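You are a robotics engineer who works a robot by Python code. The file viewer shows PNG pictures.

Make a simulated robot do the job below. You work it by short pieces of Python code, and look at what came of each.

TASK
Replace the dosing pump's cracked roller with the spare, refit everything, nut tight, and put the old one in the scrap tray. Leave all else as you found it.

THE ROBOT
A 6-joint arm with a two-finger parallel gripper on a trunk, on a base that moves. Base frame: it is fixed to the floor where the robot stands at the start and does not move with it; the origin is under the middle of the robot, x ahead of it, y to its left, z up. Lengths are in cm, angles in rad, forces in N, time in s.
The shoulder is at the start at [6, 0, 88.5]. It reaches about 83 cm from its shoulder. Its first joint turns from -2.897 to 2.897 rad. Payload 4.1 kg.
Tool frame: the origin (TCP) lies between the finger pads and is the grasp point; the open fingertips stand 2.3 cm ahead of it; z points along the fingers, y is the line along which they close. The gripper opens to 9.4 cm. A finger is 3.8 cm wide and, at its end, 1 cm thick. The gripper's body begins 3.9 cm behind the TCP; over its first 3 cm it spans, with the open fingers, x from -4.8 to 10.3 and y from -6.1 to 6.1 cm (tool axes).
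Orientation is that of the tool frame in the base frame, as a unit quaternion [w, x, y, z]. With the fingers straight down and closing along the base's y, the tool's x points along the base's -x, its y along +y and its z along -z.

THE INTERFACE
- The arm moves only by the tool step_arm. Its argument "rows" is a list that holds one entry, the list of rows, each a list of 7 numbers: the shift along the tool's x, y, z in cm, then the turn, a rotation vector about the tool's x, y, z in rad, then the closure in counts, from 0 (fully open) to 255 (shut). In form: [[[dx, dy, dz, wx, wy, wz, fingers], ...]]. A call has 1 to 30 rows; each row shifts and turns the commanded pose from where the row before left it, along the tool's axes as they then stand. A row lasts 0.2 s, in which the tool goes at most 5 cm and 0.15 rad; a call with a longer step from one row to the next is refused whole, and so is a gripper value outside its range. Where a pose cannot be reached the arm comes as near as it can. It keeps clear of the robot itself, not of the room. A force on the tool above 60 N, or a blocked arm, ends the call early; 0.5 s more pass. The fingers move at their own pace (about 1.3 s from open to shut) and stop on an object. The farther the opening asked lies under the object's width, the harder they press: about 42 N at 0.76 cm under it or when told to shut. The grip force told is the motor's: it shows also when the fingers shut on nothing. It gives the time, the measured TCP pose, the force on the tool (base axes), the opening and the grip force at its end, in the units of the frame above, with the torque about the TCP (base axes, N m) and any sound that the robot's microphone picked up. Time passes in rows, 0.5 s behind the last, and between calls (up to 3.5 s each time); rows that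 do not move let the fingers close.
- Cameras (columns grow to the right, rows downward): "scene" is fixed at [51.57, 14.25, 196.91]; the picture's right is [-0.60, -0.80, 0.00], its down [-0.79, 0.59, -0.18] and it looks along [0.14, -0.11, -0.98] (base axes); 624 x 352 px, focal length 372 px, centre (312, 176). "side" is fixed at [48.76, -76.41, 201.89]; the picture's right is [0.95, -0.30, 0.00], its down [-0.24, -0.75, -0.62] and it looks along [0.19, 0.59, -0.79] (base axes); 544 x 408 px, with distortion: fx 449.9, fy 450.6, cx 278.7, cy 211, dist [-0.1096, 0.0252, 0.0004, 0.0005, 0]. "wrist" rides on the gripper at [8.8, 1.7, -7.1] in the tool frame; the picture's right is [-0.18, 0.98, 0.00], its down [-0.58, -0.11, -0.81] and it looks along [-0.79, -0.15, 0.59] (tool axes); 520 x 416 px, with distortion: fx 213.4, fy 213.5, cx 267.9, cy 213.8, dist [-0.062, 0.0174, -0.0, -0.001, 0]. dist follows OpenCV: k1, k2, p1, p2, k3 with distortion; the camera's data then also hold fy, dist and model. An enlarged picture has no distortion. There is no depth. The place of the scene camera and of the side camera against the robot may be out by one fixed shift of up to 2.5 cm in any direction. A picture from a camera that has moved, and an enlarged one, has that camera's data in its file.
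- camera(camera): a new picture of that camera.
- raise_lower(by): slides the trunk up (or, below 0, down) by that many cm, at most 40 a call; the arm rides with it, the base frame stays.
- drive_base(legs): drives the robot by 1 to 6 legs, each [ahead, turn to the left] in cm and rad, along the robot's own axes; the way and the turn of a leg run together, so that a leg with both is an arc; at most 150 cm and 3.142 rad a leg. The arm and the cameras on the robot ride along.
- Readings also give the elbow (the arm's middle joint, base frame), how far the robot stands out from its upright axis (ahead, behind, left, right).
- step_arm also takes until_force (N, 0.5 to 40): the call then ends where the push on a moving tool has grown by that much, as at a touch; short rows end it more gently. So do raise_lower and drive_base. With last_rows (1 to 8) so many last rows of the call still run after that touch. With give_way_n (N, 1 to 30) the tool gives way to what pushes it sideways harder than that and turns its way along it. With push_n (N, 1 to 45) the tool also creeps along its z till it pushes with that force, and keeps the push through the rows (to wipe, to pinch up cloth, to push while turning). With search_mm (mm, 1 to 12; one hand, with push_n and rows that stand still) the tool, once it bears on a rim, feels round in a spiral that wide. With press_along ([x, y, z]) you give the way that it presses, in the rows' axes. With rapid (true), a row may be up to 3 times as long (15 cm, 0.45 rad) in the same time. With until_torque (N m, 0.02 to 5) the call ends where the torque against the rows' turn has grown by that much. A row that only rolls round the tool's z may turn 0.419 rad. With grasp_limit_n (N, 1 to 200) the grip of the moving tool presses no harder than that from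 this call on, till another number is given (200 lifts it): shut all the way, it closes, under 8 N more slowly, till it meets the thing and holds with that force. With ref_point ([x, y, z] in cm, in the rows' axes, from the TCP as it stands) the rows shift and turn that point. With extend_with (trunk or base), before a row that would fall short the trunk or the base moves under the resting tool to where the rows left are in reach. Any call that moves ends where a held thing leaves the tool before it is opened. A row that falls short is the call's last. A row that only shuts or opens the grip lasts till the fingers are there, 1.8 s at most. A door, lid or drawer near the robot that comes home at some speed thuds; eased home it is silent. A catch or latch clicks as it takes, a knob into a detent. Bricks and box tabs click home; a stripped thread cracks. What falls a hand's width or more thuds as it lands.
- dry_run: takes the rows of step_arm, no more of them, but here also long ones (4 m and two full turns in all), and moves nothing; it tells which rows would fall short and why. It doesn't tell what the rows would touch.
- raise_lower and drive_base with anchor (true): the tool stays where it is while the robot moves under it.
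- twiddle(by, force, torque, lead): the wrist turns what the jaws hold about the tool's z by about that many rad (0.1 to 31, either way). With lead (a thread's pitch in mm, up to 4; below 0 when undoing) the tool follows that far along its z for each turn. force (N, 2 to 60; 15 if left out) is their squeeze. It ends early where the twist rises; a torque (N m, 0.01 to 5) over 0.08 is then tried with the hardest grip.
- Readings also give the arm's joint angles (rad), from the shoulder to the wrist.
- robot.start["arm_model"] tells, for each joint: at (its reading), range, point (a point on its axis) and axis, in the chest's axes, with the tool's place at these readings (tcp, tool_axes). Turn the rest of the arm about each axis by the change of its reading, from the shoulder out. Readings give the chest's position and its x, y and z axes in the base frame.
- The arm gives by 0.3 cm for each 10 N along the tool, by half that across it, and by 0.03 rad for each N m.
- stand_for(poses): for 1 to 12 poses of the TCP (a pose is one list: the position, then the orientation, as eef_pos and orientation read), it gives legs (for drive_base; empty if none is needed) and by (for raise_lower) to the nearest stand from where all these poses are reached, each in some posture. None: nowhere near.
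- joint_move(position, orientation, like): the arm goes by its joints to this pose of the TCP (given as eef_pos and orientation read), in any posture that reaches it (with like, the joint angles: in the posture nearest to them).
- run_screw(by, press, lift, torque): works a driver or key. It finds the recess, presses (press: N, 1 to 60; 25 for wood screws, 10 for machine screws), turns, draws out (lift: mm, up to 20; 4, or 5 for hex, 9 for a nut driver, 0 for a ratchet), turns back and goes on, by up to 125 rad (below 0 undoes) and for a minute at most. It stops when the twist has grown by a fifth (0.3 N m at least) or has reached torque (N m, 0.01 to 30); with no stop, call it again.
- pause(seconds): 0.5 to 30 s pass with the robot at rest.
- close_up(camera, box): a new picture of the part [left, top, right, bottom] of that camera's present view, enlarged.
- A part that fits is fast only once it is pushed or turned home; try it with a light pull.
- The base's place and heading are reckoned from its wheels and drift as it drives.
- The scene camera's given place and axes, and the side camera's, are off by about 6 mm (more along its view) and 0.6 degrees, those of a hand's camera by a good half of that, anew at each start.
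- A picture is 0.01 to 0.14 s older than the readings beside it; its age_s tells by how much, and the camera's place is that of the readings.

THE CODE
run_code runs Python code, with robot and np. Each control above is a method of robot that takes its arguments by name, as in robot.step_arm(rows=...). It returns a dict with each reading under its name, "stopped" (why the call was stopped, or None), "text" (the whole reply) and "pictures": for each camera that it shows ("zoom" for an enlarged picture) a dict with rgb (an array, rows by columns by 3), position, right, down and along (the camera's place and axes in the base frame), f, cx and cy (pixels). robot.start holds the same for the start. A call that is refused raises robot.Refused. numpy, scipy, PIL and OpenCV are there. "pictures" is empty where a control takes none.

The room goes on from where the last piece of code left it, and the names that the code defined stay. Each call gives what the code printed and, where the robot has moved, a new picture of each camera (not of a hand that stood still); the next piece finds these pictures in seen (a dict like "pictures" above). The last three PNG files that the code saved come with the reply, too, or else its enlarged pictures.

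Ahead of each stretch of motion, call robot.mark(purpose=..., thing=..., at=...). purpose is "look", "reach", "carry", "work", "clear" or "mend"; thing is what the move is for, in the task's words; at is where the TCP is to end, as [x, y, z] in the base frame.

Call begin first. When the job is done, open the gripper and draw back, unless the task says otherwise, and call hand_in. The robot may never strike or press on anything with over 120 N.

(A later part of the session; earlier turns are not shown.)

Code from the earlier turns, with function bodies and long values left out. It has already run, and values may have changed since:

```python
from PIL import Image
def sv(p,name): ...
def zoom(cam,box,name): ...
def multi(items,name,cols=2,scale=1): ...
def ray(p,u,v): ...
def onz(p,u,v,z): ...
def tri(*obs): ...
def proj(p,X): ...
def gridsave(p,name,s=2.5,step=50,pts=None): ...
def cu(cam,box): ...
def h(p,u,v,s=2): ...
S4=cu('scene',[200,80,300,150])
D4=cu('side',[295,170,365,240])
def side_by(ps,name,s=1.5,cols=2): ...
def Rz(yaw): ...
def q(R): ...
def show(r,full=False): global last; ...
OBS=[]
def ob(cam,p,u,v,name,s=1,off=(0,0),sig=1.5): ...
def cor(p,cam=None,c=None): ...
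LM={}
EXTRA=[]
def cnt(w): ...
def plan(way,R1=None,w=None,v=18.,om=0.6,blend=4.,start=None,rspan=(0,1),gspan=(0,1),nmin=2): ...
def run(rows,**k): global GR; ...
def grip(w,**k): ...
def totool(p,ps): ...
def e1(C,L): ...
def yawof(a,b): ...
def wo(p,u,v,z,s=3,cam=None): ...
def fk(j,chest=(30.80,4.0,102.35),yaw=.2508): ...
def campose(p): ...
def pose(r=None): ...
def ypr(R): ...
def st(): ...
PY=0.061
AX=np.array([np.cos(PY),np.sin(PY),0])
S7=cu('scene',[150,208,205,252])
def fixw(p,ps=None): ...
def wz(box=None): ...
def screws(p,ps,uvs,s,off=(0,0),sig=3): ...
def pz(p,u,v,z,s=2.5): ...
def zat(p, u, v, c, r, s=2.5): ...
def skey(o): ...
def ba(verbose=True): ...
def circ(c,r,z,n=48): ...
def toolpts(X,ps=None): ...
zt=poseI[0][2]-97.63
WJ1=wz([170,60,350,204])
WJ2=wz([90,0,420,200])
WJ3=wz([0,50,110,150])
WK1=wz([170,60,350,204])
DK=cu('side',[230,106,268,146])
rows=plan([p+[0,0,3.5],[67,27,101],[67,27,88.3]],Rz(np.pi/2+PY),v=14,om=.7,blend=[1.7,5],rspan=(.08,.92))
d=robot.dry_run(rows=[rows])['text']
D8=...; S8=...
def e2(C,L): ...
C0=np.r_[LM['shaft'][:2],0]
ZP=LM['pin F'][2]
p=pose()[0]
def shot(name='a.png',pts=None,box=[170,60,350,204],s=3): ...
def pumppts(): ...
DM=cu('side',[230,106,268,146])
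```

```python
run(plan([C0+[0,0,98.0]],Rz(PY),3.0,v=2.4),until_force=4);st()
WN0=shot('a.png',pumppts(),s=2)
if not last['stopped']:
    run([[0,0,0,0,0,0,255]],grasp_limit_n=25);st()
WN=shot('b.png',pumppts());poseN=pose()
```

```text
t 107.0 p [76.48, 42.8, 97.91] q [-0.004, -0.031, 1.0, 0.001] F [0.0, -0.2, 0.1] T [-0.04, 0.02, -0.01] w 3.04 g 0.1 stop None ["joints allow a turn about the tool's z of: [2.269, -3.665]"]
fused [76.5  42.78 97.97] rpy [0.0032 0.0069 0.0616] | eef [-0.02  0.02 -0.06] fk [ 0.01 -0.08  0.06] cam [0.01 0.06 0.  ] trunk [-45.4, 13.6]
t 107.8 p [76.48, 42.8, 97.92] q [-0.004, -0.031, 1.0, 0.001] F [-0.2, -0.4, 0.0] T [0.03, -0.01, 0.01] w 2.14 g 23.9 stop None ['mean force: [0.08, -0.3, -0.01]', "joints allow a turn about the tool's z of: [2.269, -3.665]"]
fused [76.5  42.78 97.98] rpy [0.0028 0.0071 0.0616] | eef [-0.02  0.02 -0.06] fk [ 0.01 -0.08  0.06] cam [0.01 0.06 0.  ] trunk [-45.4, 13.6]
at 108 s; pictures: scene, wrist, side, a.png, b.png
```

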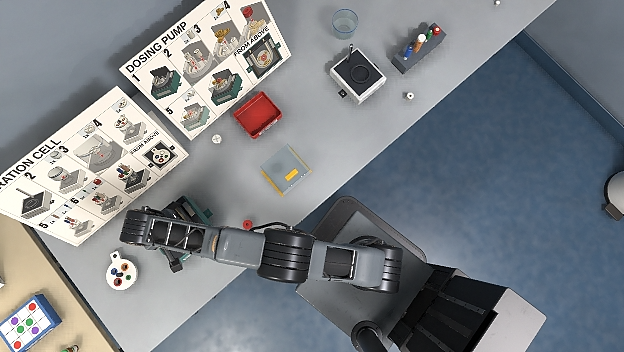

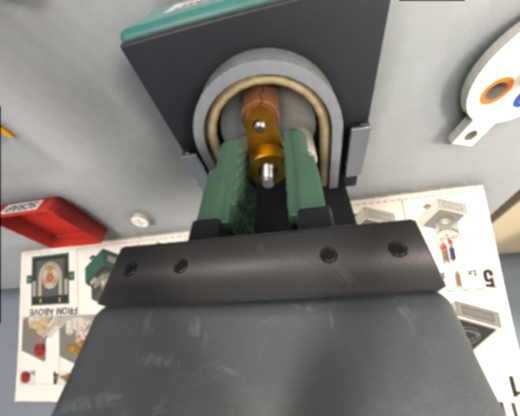

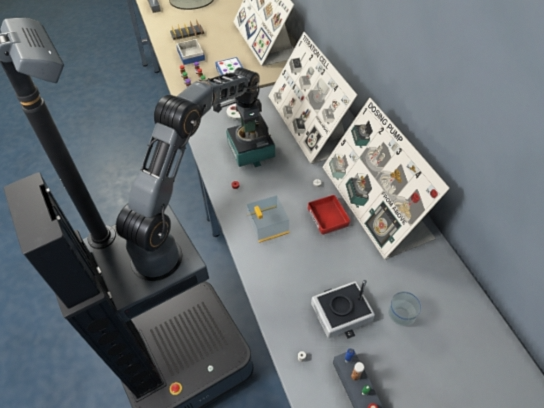

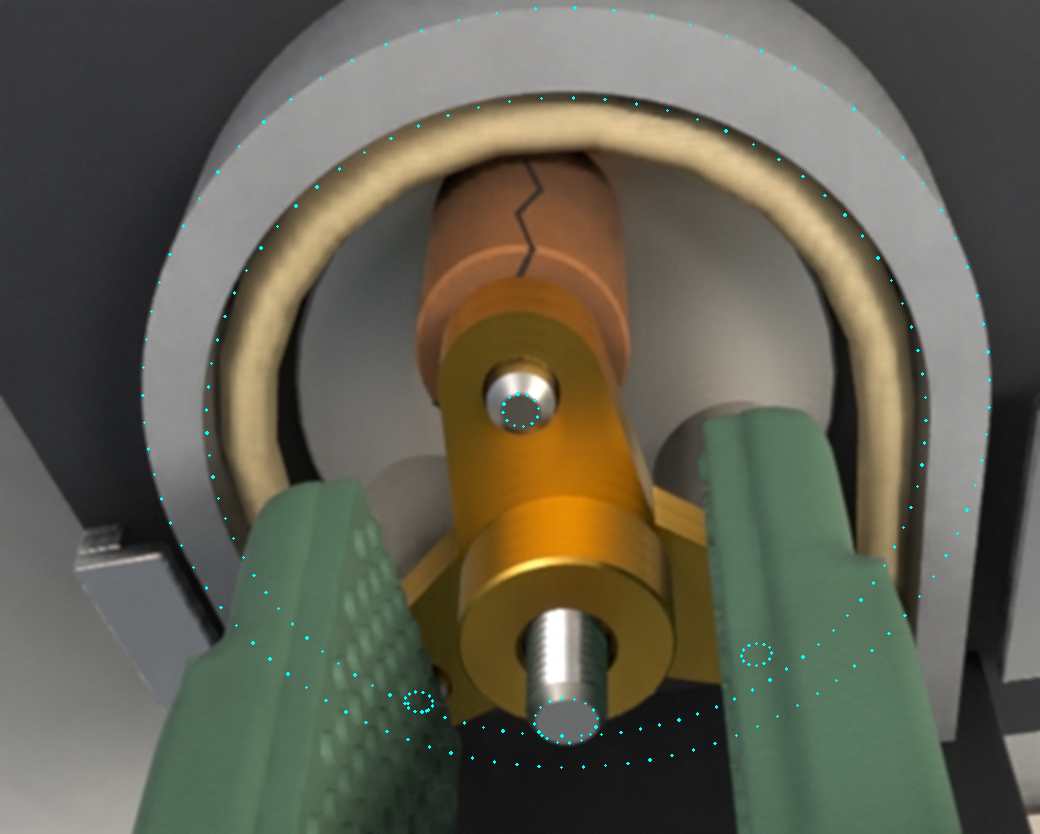

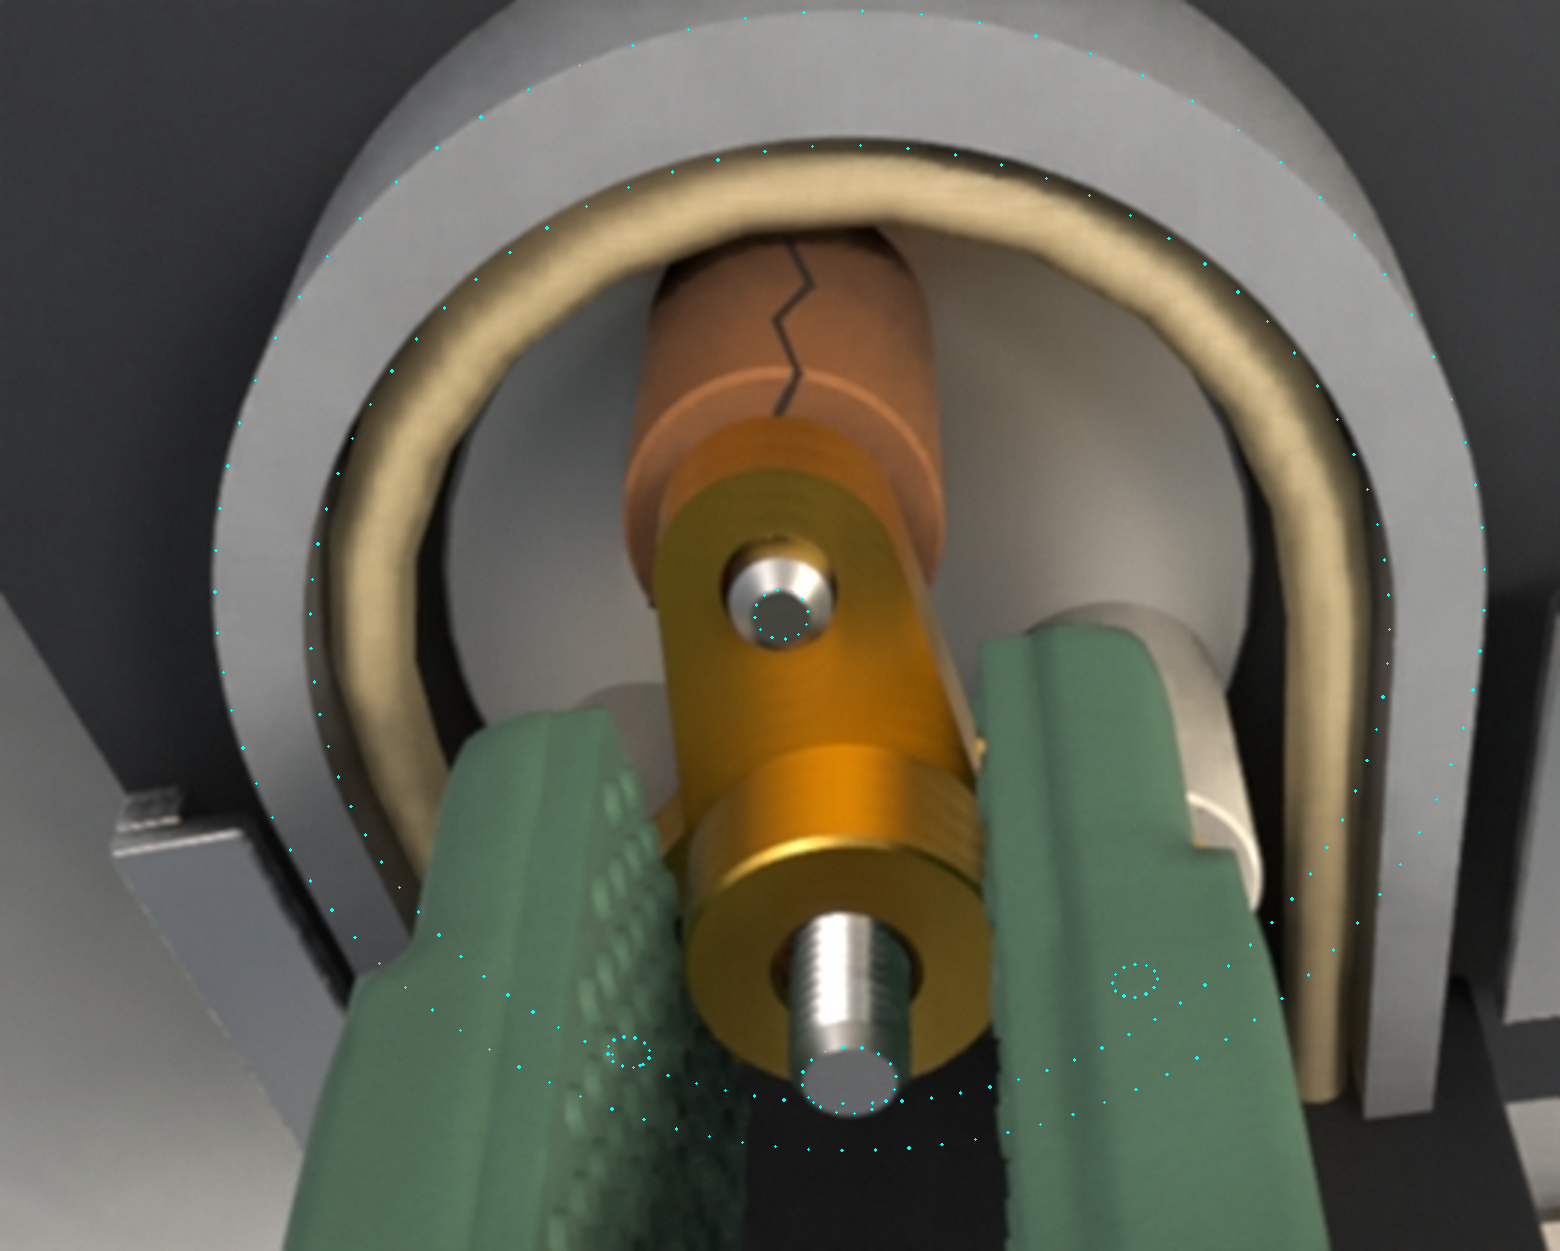

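```python
robot.mark(purpose='carry',thing="rotor plate",at=[77,24,88.25])
run(plan([pose()[0]+[0,0,3.2]],v=3),until_force=6);st()
WO=shot('a.png',pumppts());poseO=pose();DO=cu('side',[230,106,268,146])
if not last['stopped'] and last['gripper_width']>2.0:
    p=pose()[0]
    run(plan([p+[0,0,1.5],[77,24,102],[77,24,89.0]],v=14,blend=[1,5]));st()
    if not last['stopped']:
        run(plan([pose()[0]+[0,0,-1.4]],Rz(PY),v=1.2),until_force=3);st()
    WP=shot('b.png',s=2)
S9=cu('scene',[150,208,205,252]);D9=cu('side',[230,116,268,146]);side_by([S9,D9,DO,cu('side',[245,150,305,200])],'c.png',1.5)
```

```text
t 109.8 p [76.42, 42.78, 101.2] q [-0.004, -0.031, 1.0, 0.001] F [-0.4, 0.0, -0.6] T [-0.03, -0.01, 0.0] w 2.14 g 23.5 stop None ["joints allow a turn about the tool's z of: [2.269, -3.665]"]
fused [ 76.47  42.77 101.16] rpy [0.0035 0.0052 0.0627] | eef [-0.05  0.01  0.04] fk [ 0.02 -0.09  0.06] cam [ 0.02  0.09 -0.1 ] trunk [-45.4, 13.6]
t 112.9 p [76.85, 23.93, 88.89] q [-0.004, -0.031, 1.0, 0.001] F [0.0, -0.6, 0.0] T [-0.02, -0.02, 0.0] w 2.14 g 23.4 stop None ["joints allow a turn about the tool's z of: [2.618, -3.316]"]
fused [76.82 23.92 88.85] rpy [0.0013 0.0067 0.0613] | eef [0.03 0.01 0.04] fk [ 0.   -0.07  0.03] cam [-0.03  0.06 -0.07] trunk [-45.4, 13.6]
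t 114.7 p [76.84, 24.07, 88.38] q [-0.002, -0.031, 1.0, 0.002] F [0.4, 0.2, 0.5] T [0.03, -0.03, -0.03] w 2.14 g 23.3 stop stopped in row 7: the force on the tool changed by as much as was asked; the commanded pose now lies on the row's line, as far along as the tool got ["joints allow a turn about the tool's z of: [2.618, -3.316]", "stopped in row 7: the force on the tool changed by as much as was asked; the commanded pose now lies on the row's line, as far along as the tool got"]
fused [76.87 24.04 88.23] rpy [0.0016 0.0059 0.059 ] | eef [-0.03  0.03  0.15] fk [ 0.04 -0.14 -0.01] cam [-0.01  0.11 -0.14] trunk [-45.4, 13.6]
at 115 s; pictures: scene, wrist, side, a.png, b.png, c.png
```

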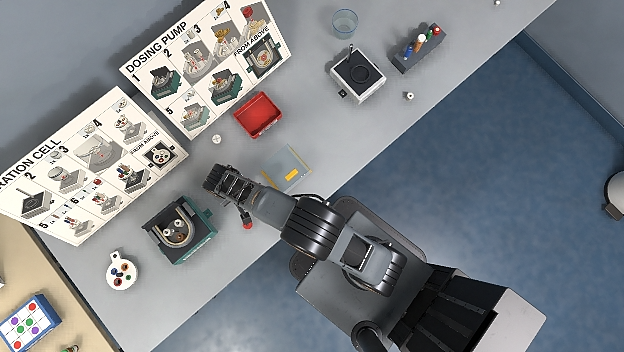

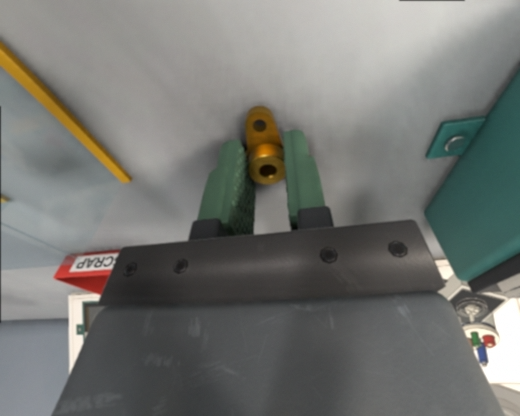

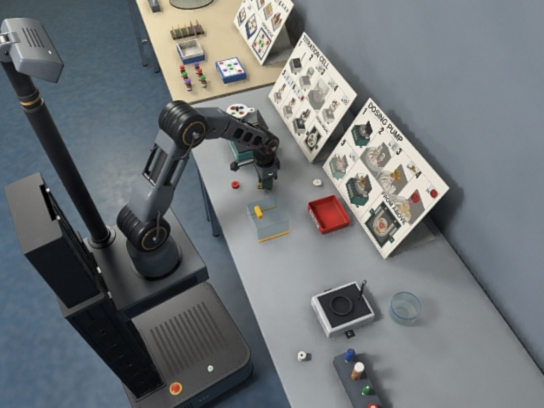

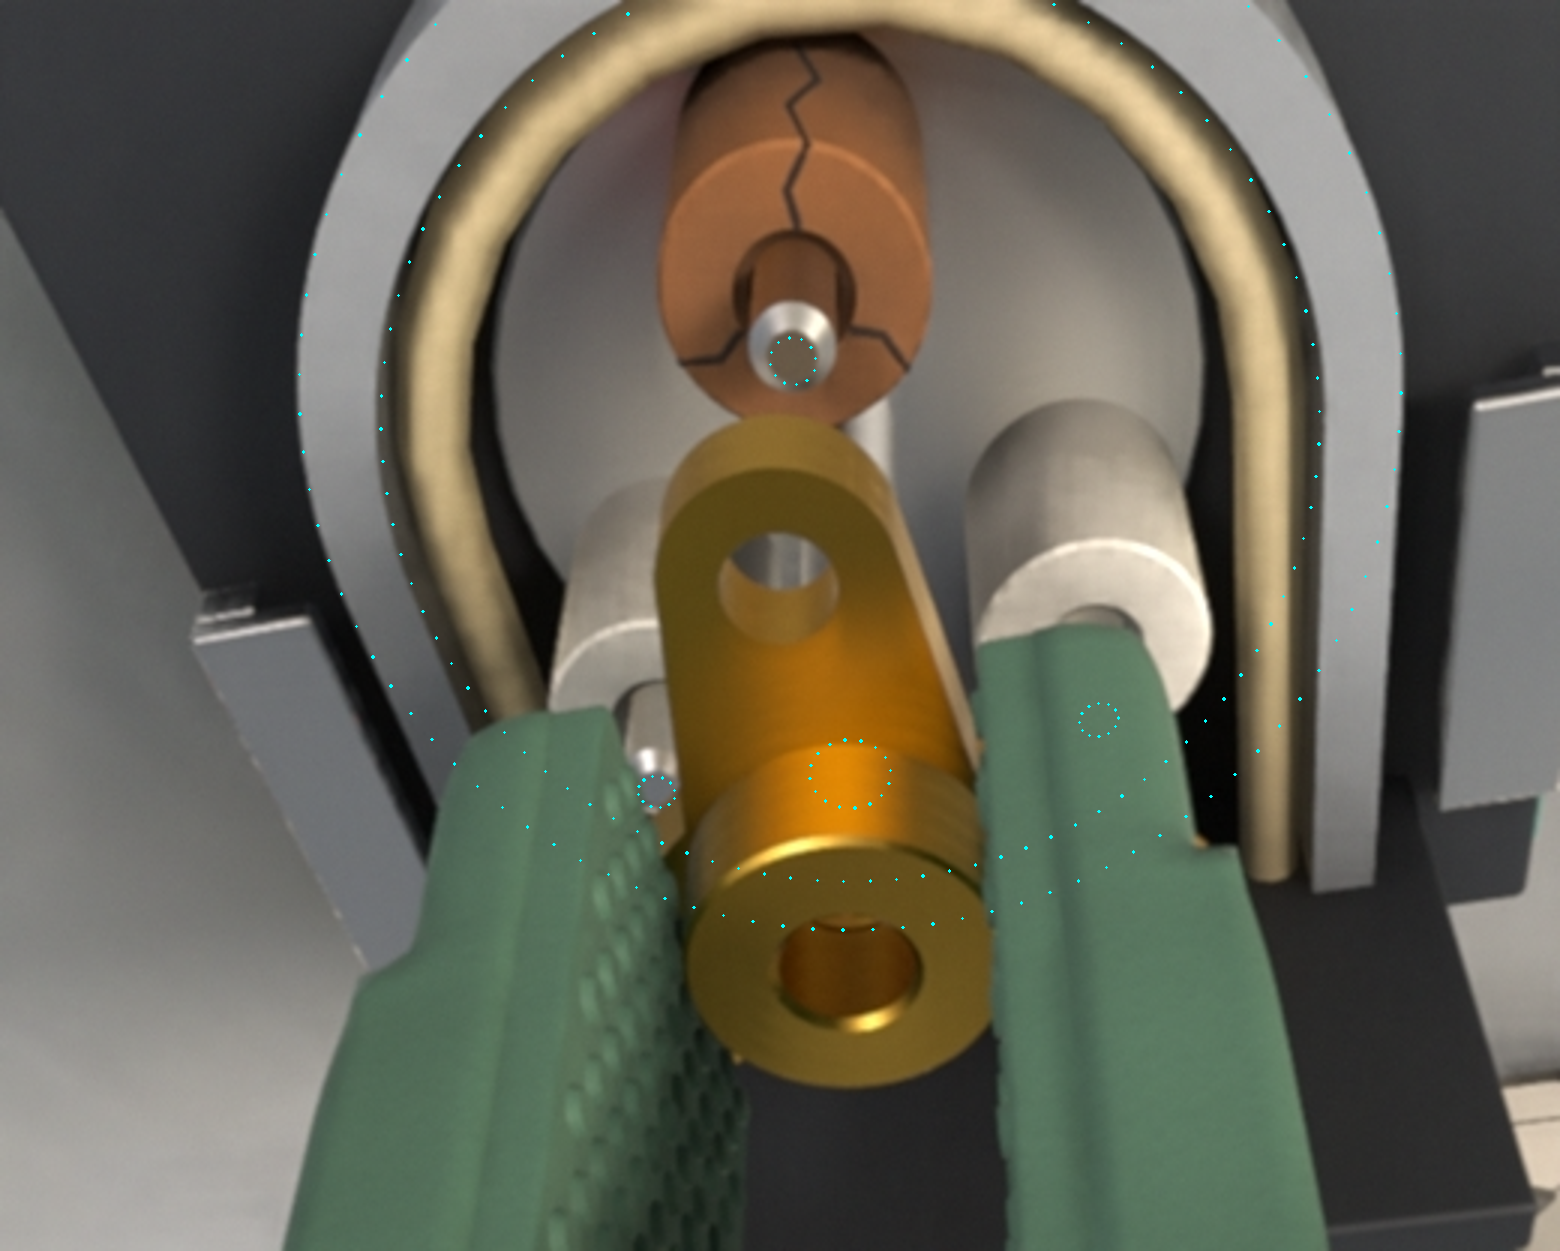

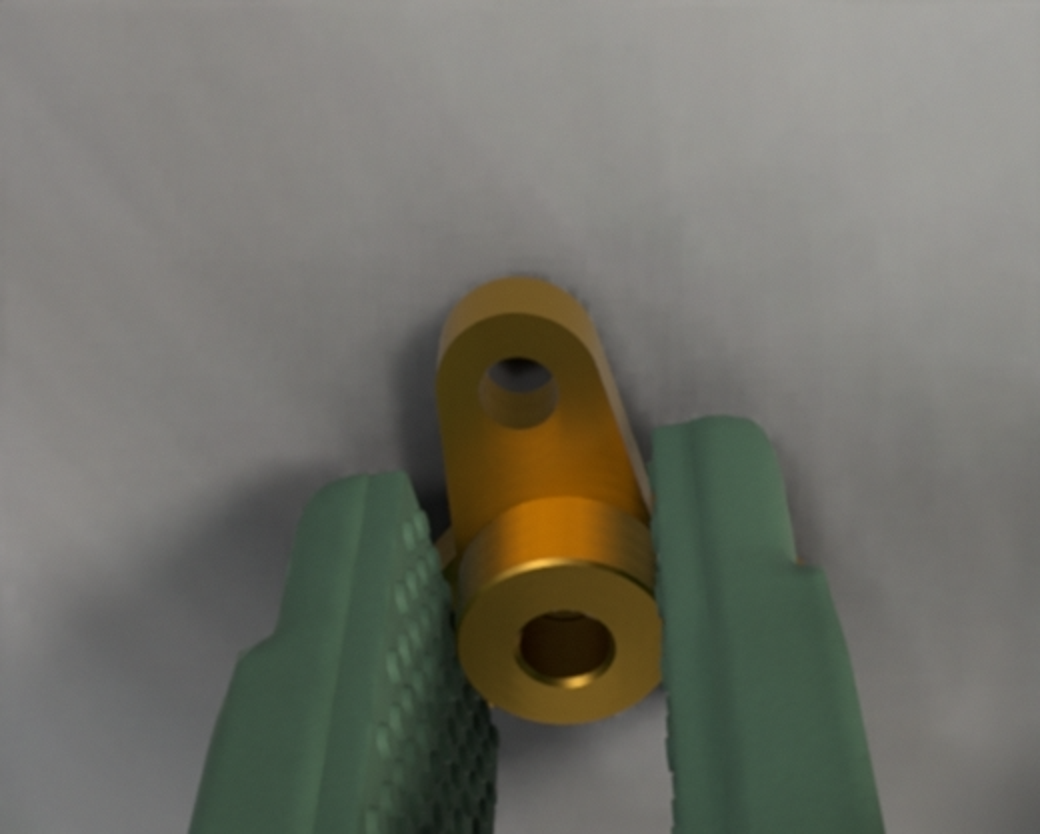

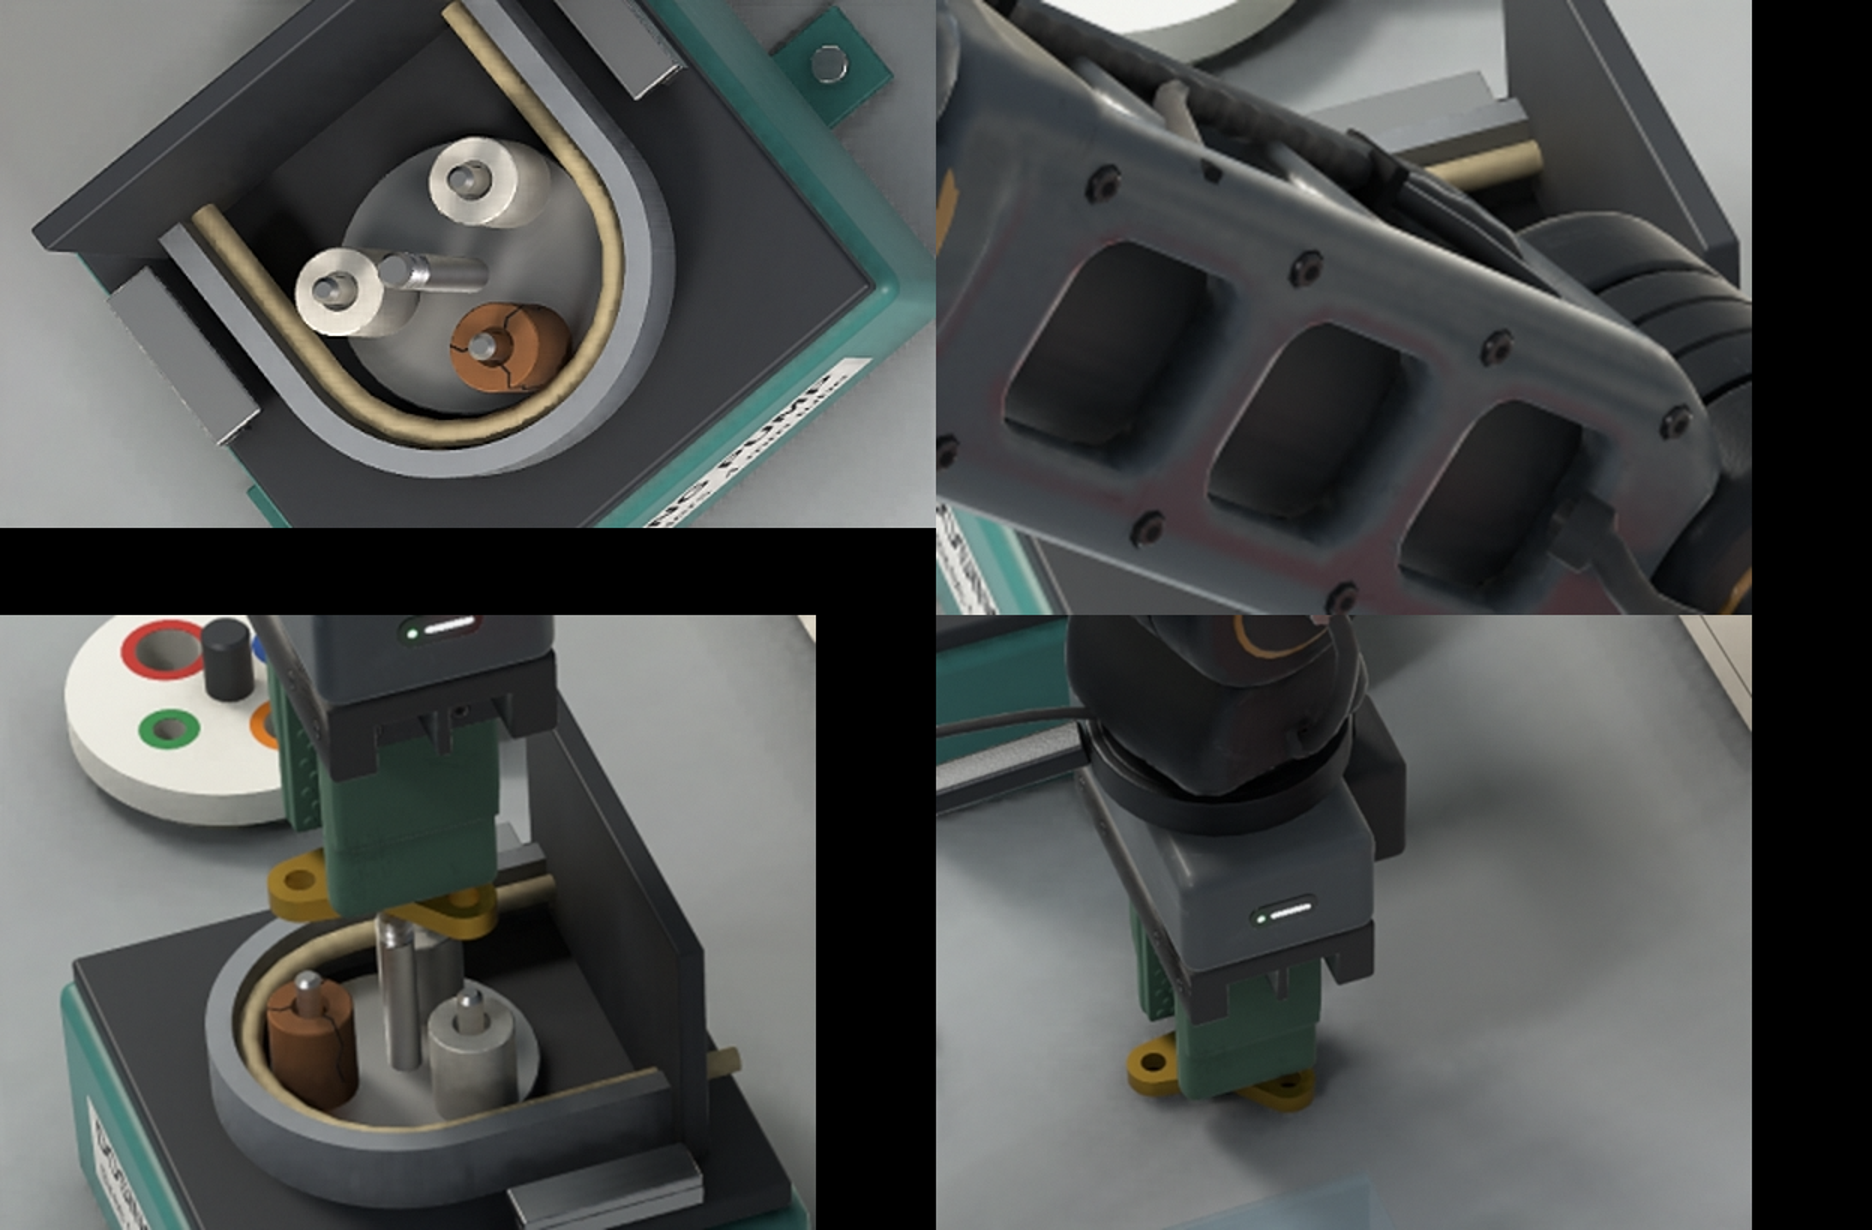

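```python
posePl=pose()
robot.mark(purpose='clear',thing="rotor plate",at=pose()[0].round(2).tolist())
grip(3.1);WP2=wz([170,60,350,204]);posePl2=pose()
PF=np.r_[LM['pin F'][:2],0];RG=PF-AX*0.1
robot.mark(purpose='reach',thing="cracked roller",at=(RG+[0,0,96.2]).round(2).tolist())
p=pose()[0]
run(plan([[p[0],p[1],102.],RG+[0,0,102.5],RG+[0,0,97.6]],Rz(PY),v=15,blend=[5,2.4]));st()
WQ=shot('a.png',pumppts(),s=2)
run(plan([RG+[0,0,96.2]],Rz(PY),v=2.4),until_force=4);st()
WQ2=shot('b.png',pumppts(),s=3);poseQ=pose()
DQ=cu('side',[230,106,268,146]);side_by([DQ,WP2],'c.png',1.5)
```

```text
t 115.5 p [76.81, 24.09, 88.38] q [0.001, -0.031, 1.0, -0.001] F [0.8, 0.0, 0.3] T [0.01, -0.02, -0.02] w 3.13 g 0.1 stop None ['mean force: [-0.16, 0.03, 0.5]', "joints allow a turn about the tool's z of: [2.618, -3.316]"]
t 118.7 p [74.28, 42.54, 97.58] q [-0.001, -0.029, 1.0, 0.003] F [0.1, -1.0, -0.1] T [0.06, 0.01, -0.01] w 3.13 g 0.0 stop None ["joints allow a turn about the tool's z of: [2.269, -3.665]"]
fused [74.31 42.49 97.49] rpy [ 0.0078 -0.0011  0.0598] | eef [-0.03  0.05  0.09] fk [ 0.01 -0.08  0.03] cam [ 0.02  0.04 -0.12] trunk [-45.4, 13.6]
t 119.9 p [74.31, 42.77, 96.31] q [0.001, -0.03, 1.0, -0.003] F [-0.2, 0.1, -1.0] T [0.0, -0.01, -0.03] w 3.13 g 0.1 stop None ["joints allow a turn about the tool's z of: [2.269, -3.665]"]
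fused [74.21 42.8  96.31] rpy [-0.0072 -0.0007  0.0594] | eef [ 0.1  -0.03 -0.  ] fk [ 0.03 -0.09  0.06] cam [-0.13  0.12 -0.06] trunk [-45.4, 13.6]
at 120 s; pictures: scene, wrist, side, a.png, b.png, c.png
```

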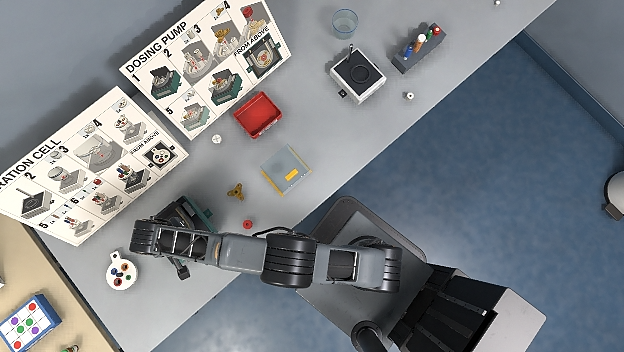

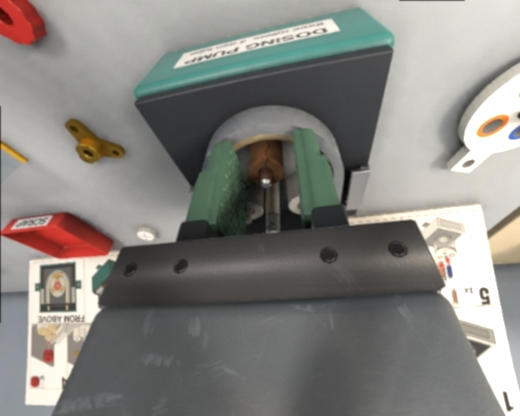

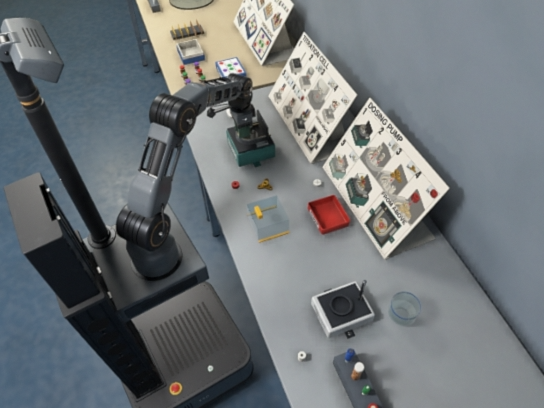

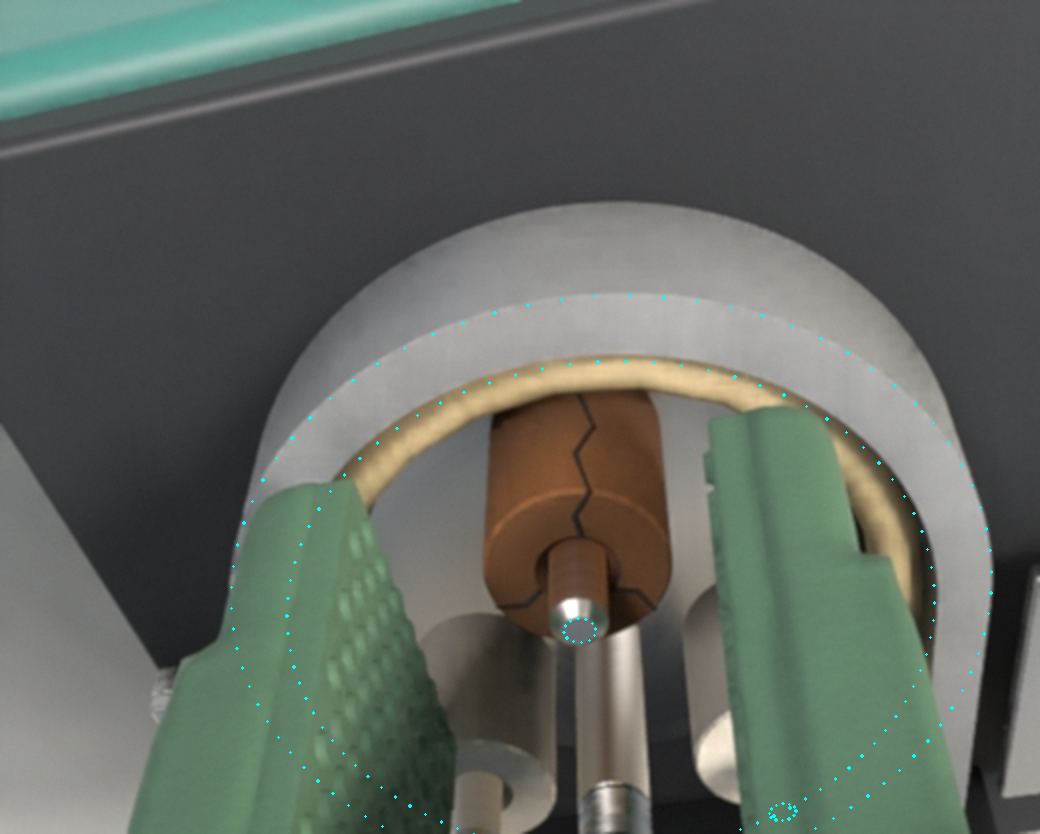

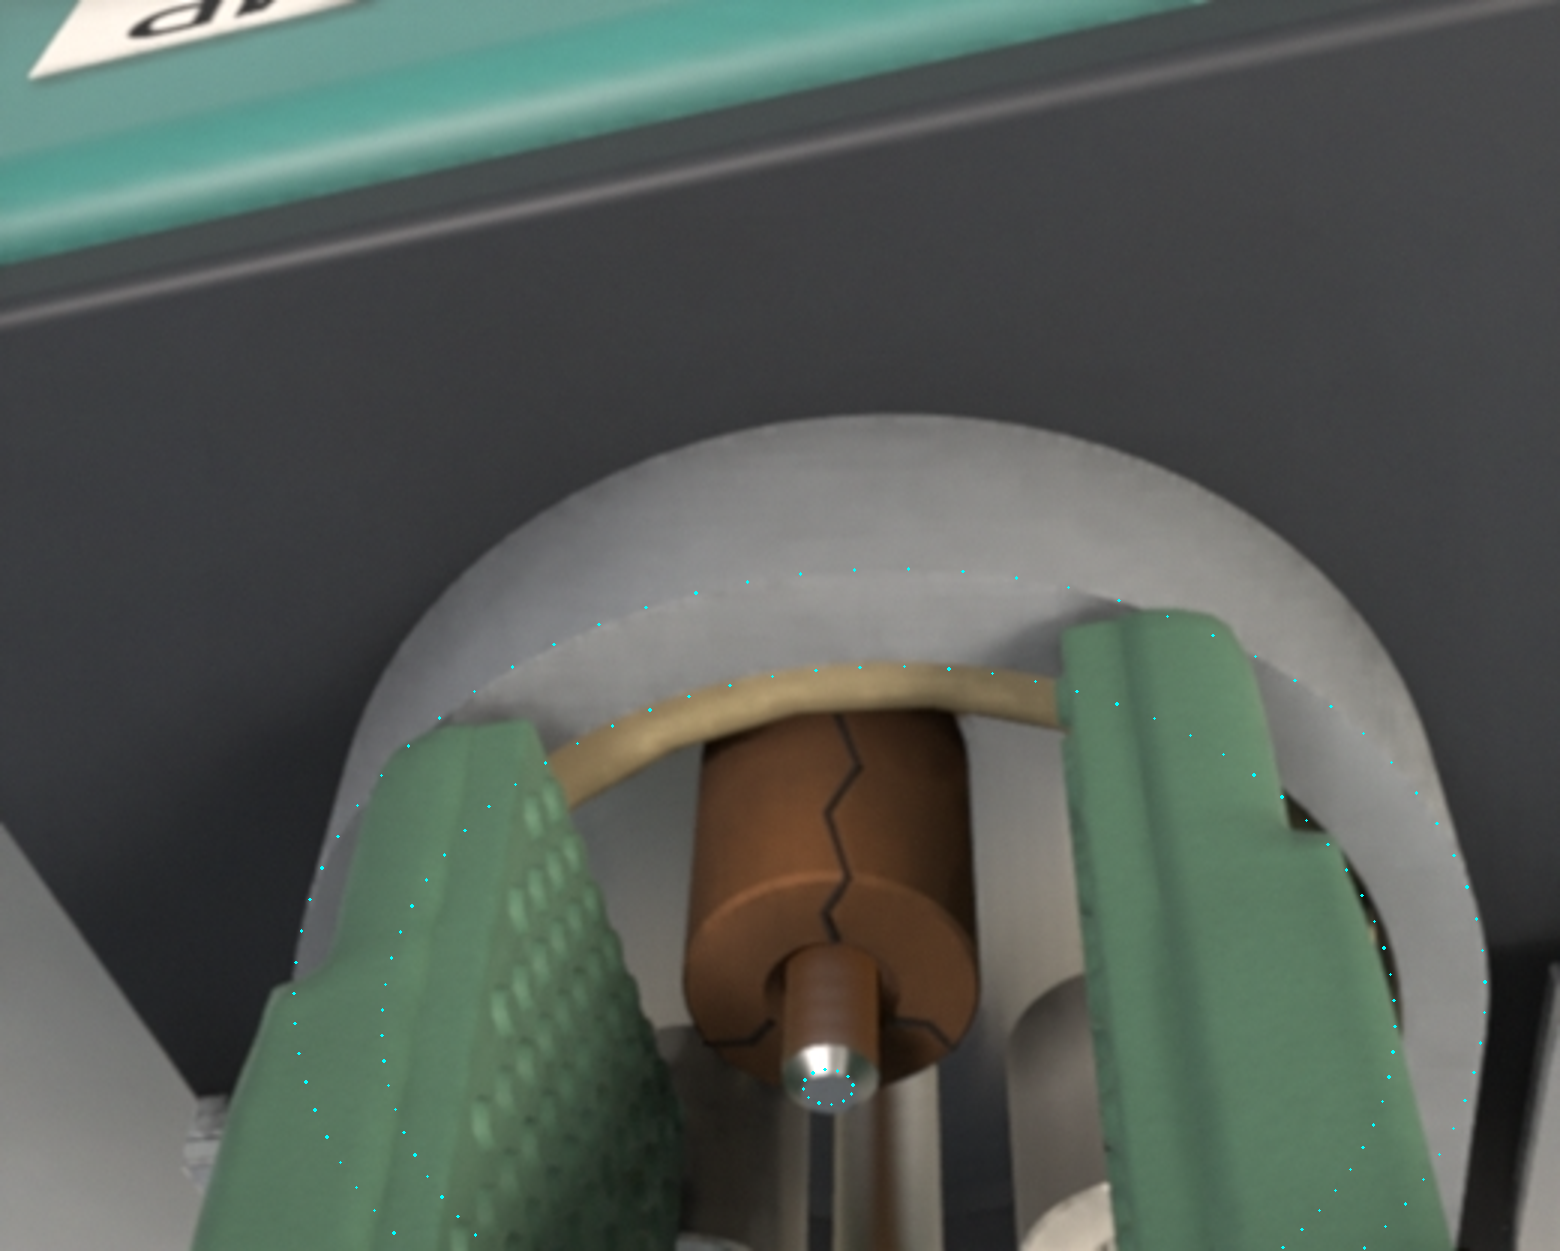

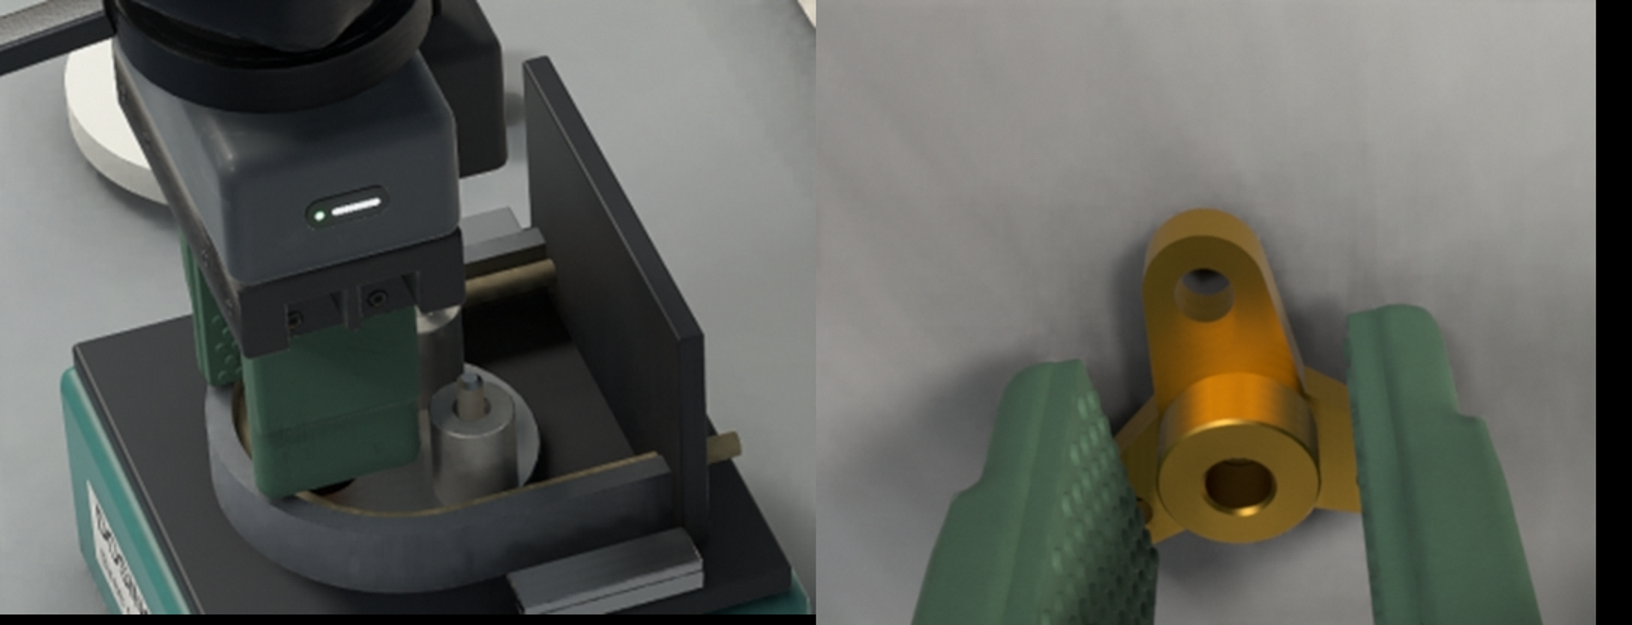

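```python
Wlab=wz([150,0,370,90]);Image.fromarray(Wlab['rgb'][::-1,::-1]).resize((1040,832),Image.BICUBIC).save('c.png')
rows=plan([RG+[0,0,96.22]],Rz(PY),v=2.4,nmin=1);rows[-1][6]=255.
run(rows+[[0,0,0,0,0,0,255]],grasp_limit_n=20);st()
WR=shot('a.png',pumppts(),s=2);poseR=pose()
robot.mark(purpose='carry',thing="cracked roller",at=[91.5,4.3,89.2])
if 1.8<last['gripper_width']<2.1:
    run(plan([pose()[0]+[0,0,4.0]],v=3),until_force=6);st()
    WS=shot('b.png',pumppts(),s=3);poseS=pose();DS=cu('side',[230,106,268,146])
for a,b in [((374,468),(1011,706)),((471,581),(851,758)),((329,696),(767,602)),((228,583),(920,557))]:
    print('tray',*tri((cor(S4,'scene'),a[0],a[1]-410),(cor(D4,'side'),b[0]-624,b[1]-410)))
```

```text
t 121.3 p [74.3, 42.67, 96.26] q [0.002, -0.031, 1.0, 0.003] F [-0.5, -0.5, 0.7] T [-0.01, 0.02, 0.05] w 1.91 g 16.0 stop None ["joints allow a turn about the tool's z of: [2.269, -3.665]"]
fused [74.27 42.61 96.2 ] rpy [ 0.0069 -0.0018  0.0594] | eef [0.03 0.06 0.06] fk [ 0.02 -0.05  0.02] cam [-0.05 -0.01 -0.08] trunk [-45.4, 13.6]
t 123.6 p [74.29, 42.53, 100.26] q [0.002, -0.031, 1.0, 0.003] F [0.3, -0.1, -0.1] T [0.01, 0.01, -0.02] w 1.92 g 19.7 stop None ["joints allow a turn about the tool's z of: [2.269, -3.665]"]
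fused [ 74.32  42.52 100.2 ] rpy [ 0.0061 -0.0026  0.0605] | eef [-0.03  0.01  0.06] fk [ 0.01 -0.06  0.09] cam [ 0.03  0.05 -0.14] trunk [-45.4, 13.6]
tray [97.36 -0.79 88.  ] [array([ 0.03, -0.  ,  0.01]), array([-0.03,  0.  , -0.01])]
tray [87.93 -1.25 87.81] [array([ 0.03, -0.  ,  0.01]), array([-0.03,  0.  , -0.01])]
tray [87.2   9.94 88.19] [array([ 0.07, -0.  ,  0.02]), array([-0.07,  0.  , -0.02])]
tray [96.78 10.67 87.82] [array([-0.,  0., -0.]), array([ 0., -0.,  0.])]
at 124 s; pictures: scene, wrist, side, c.png, a.png, b.png
```

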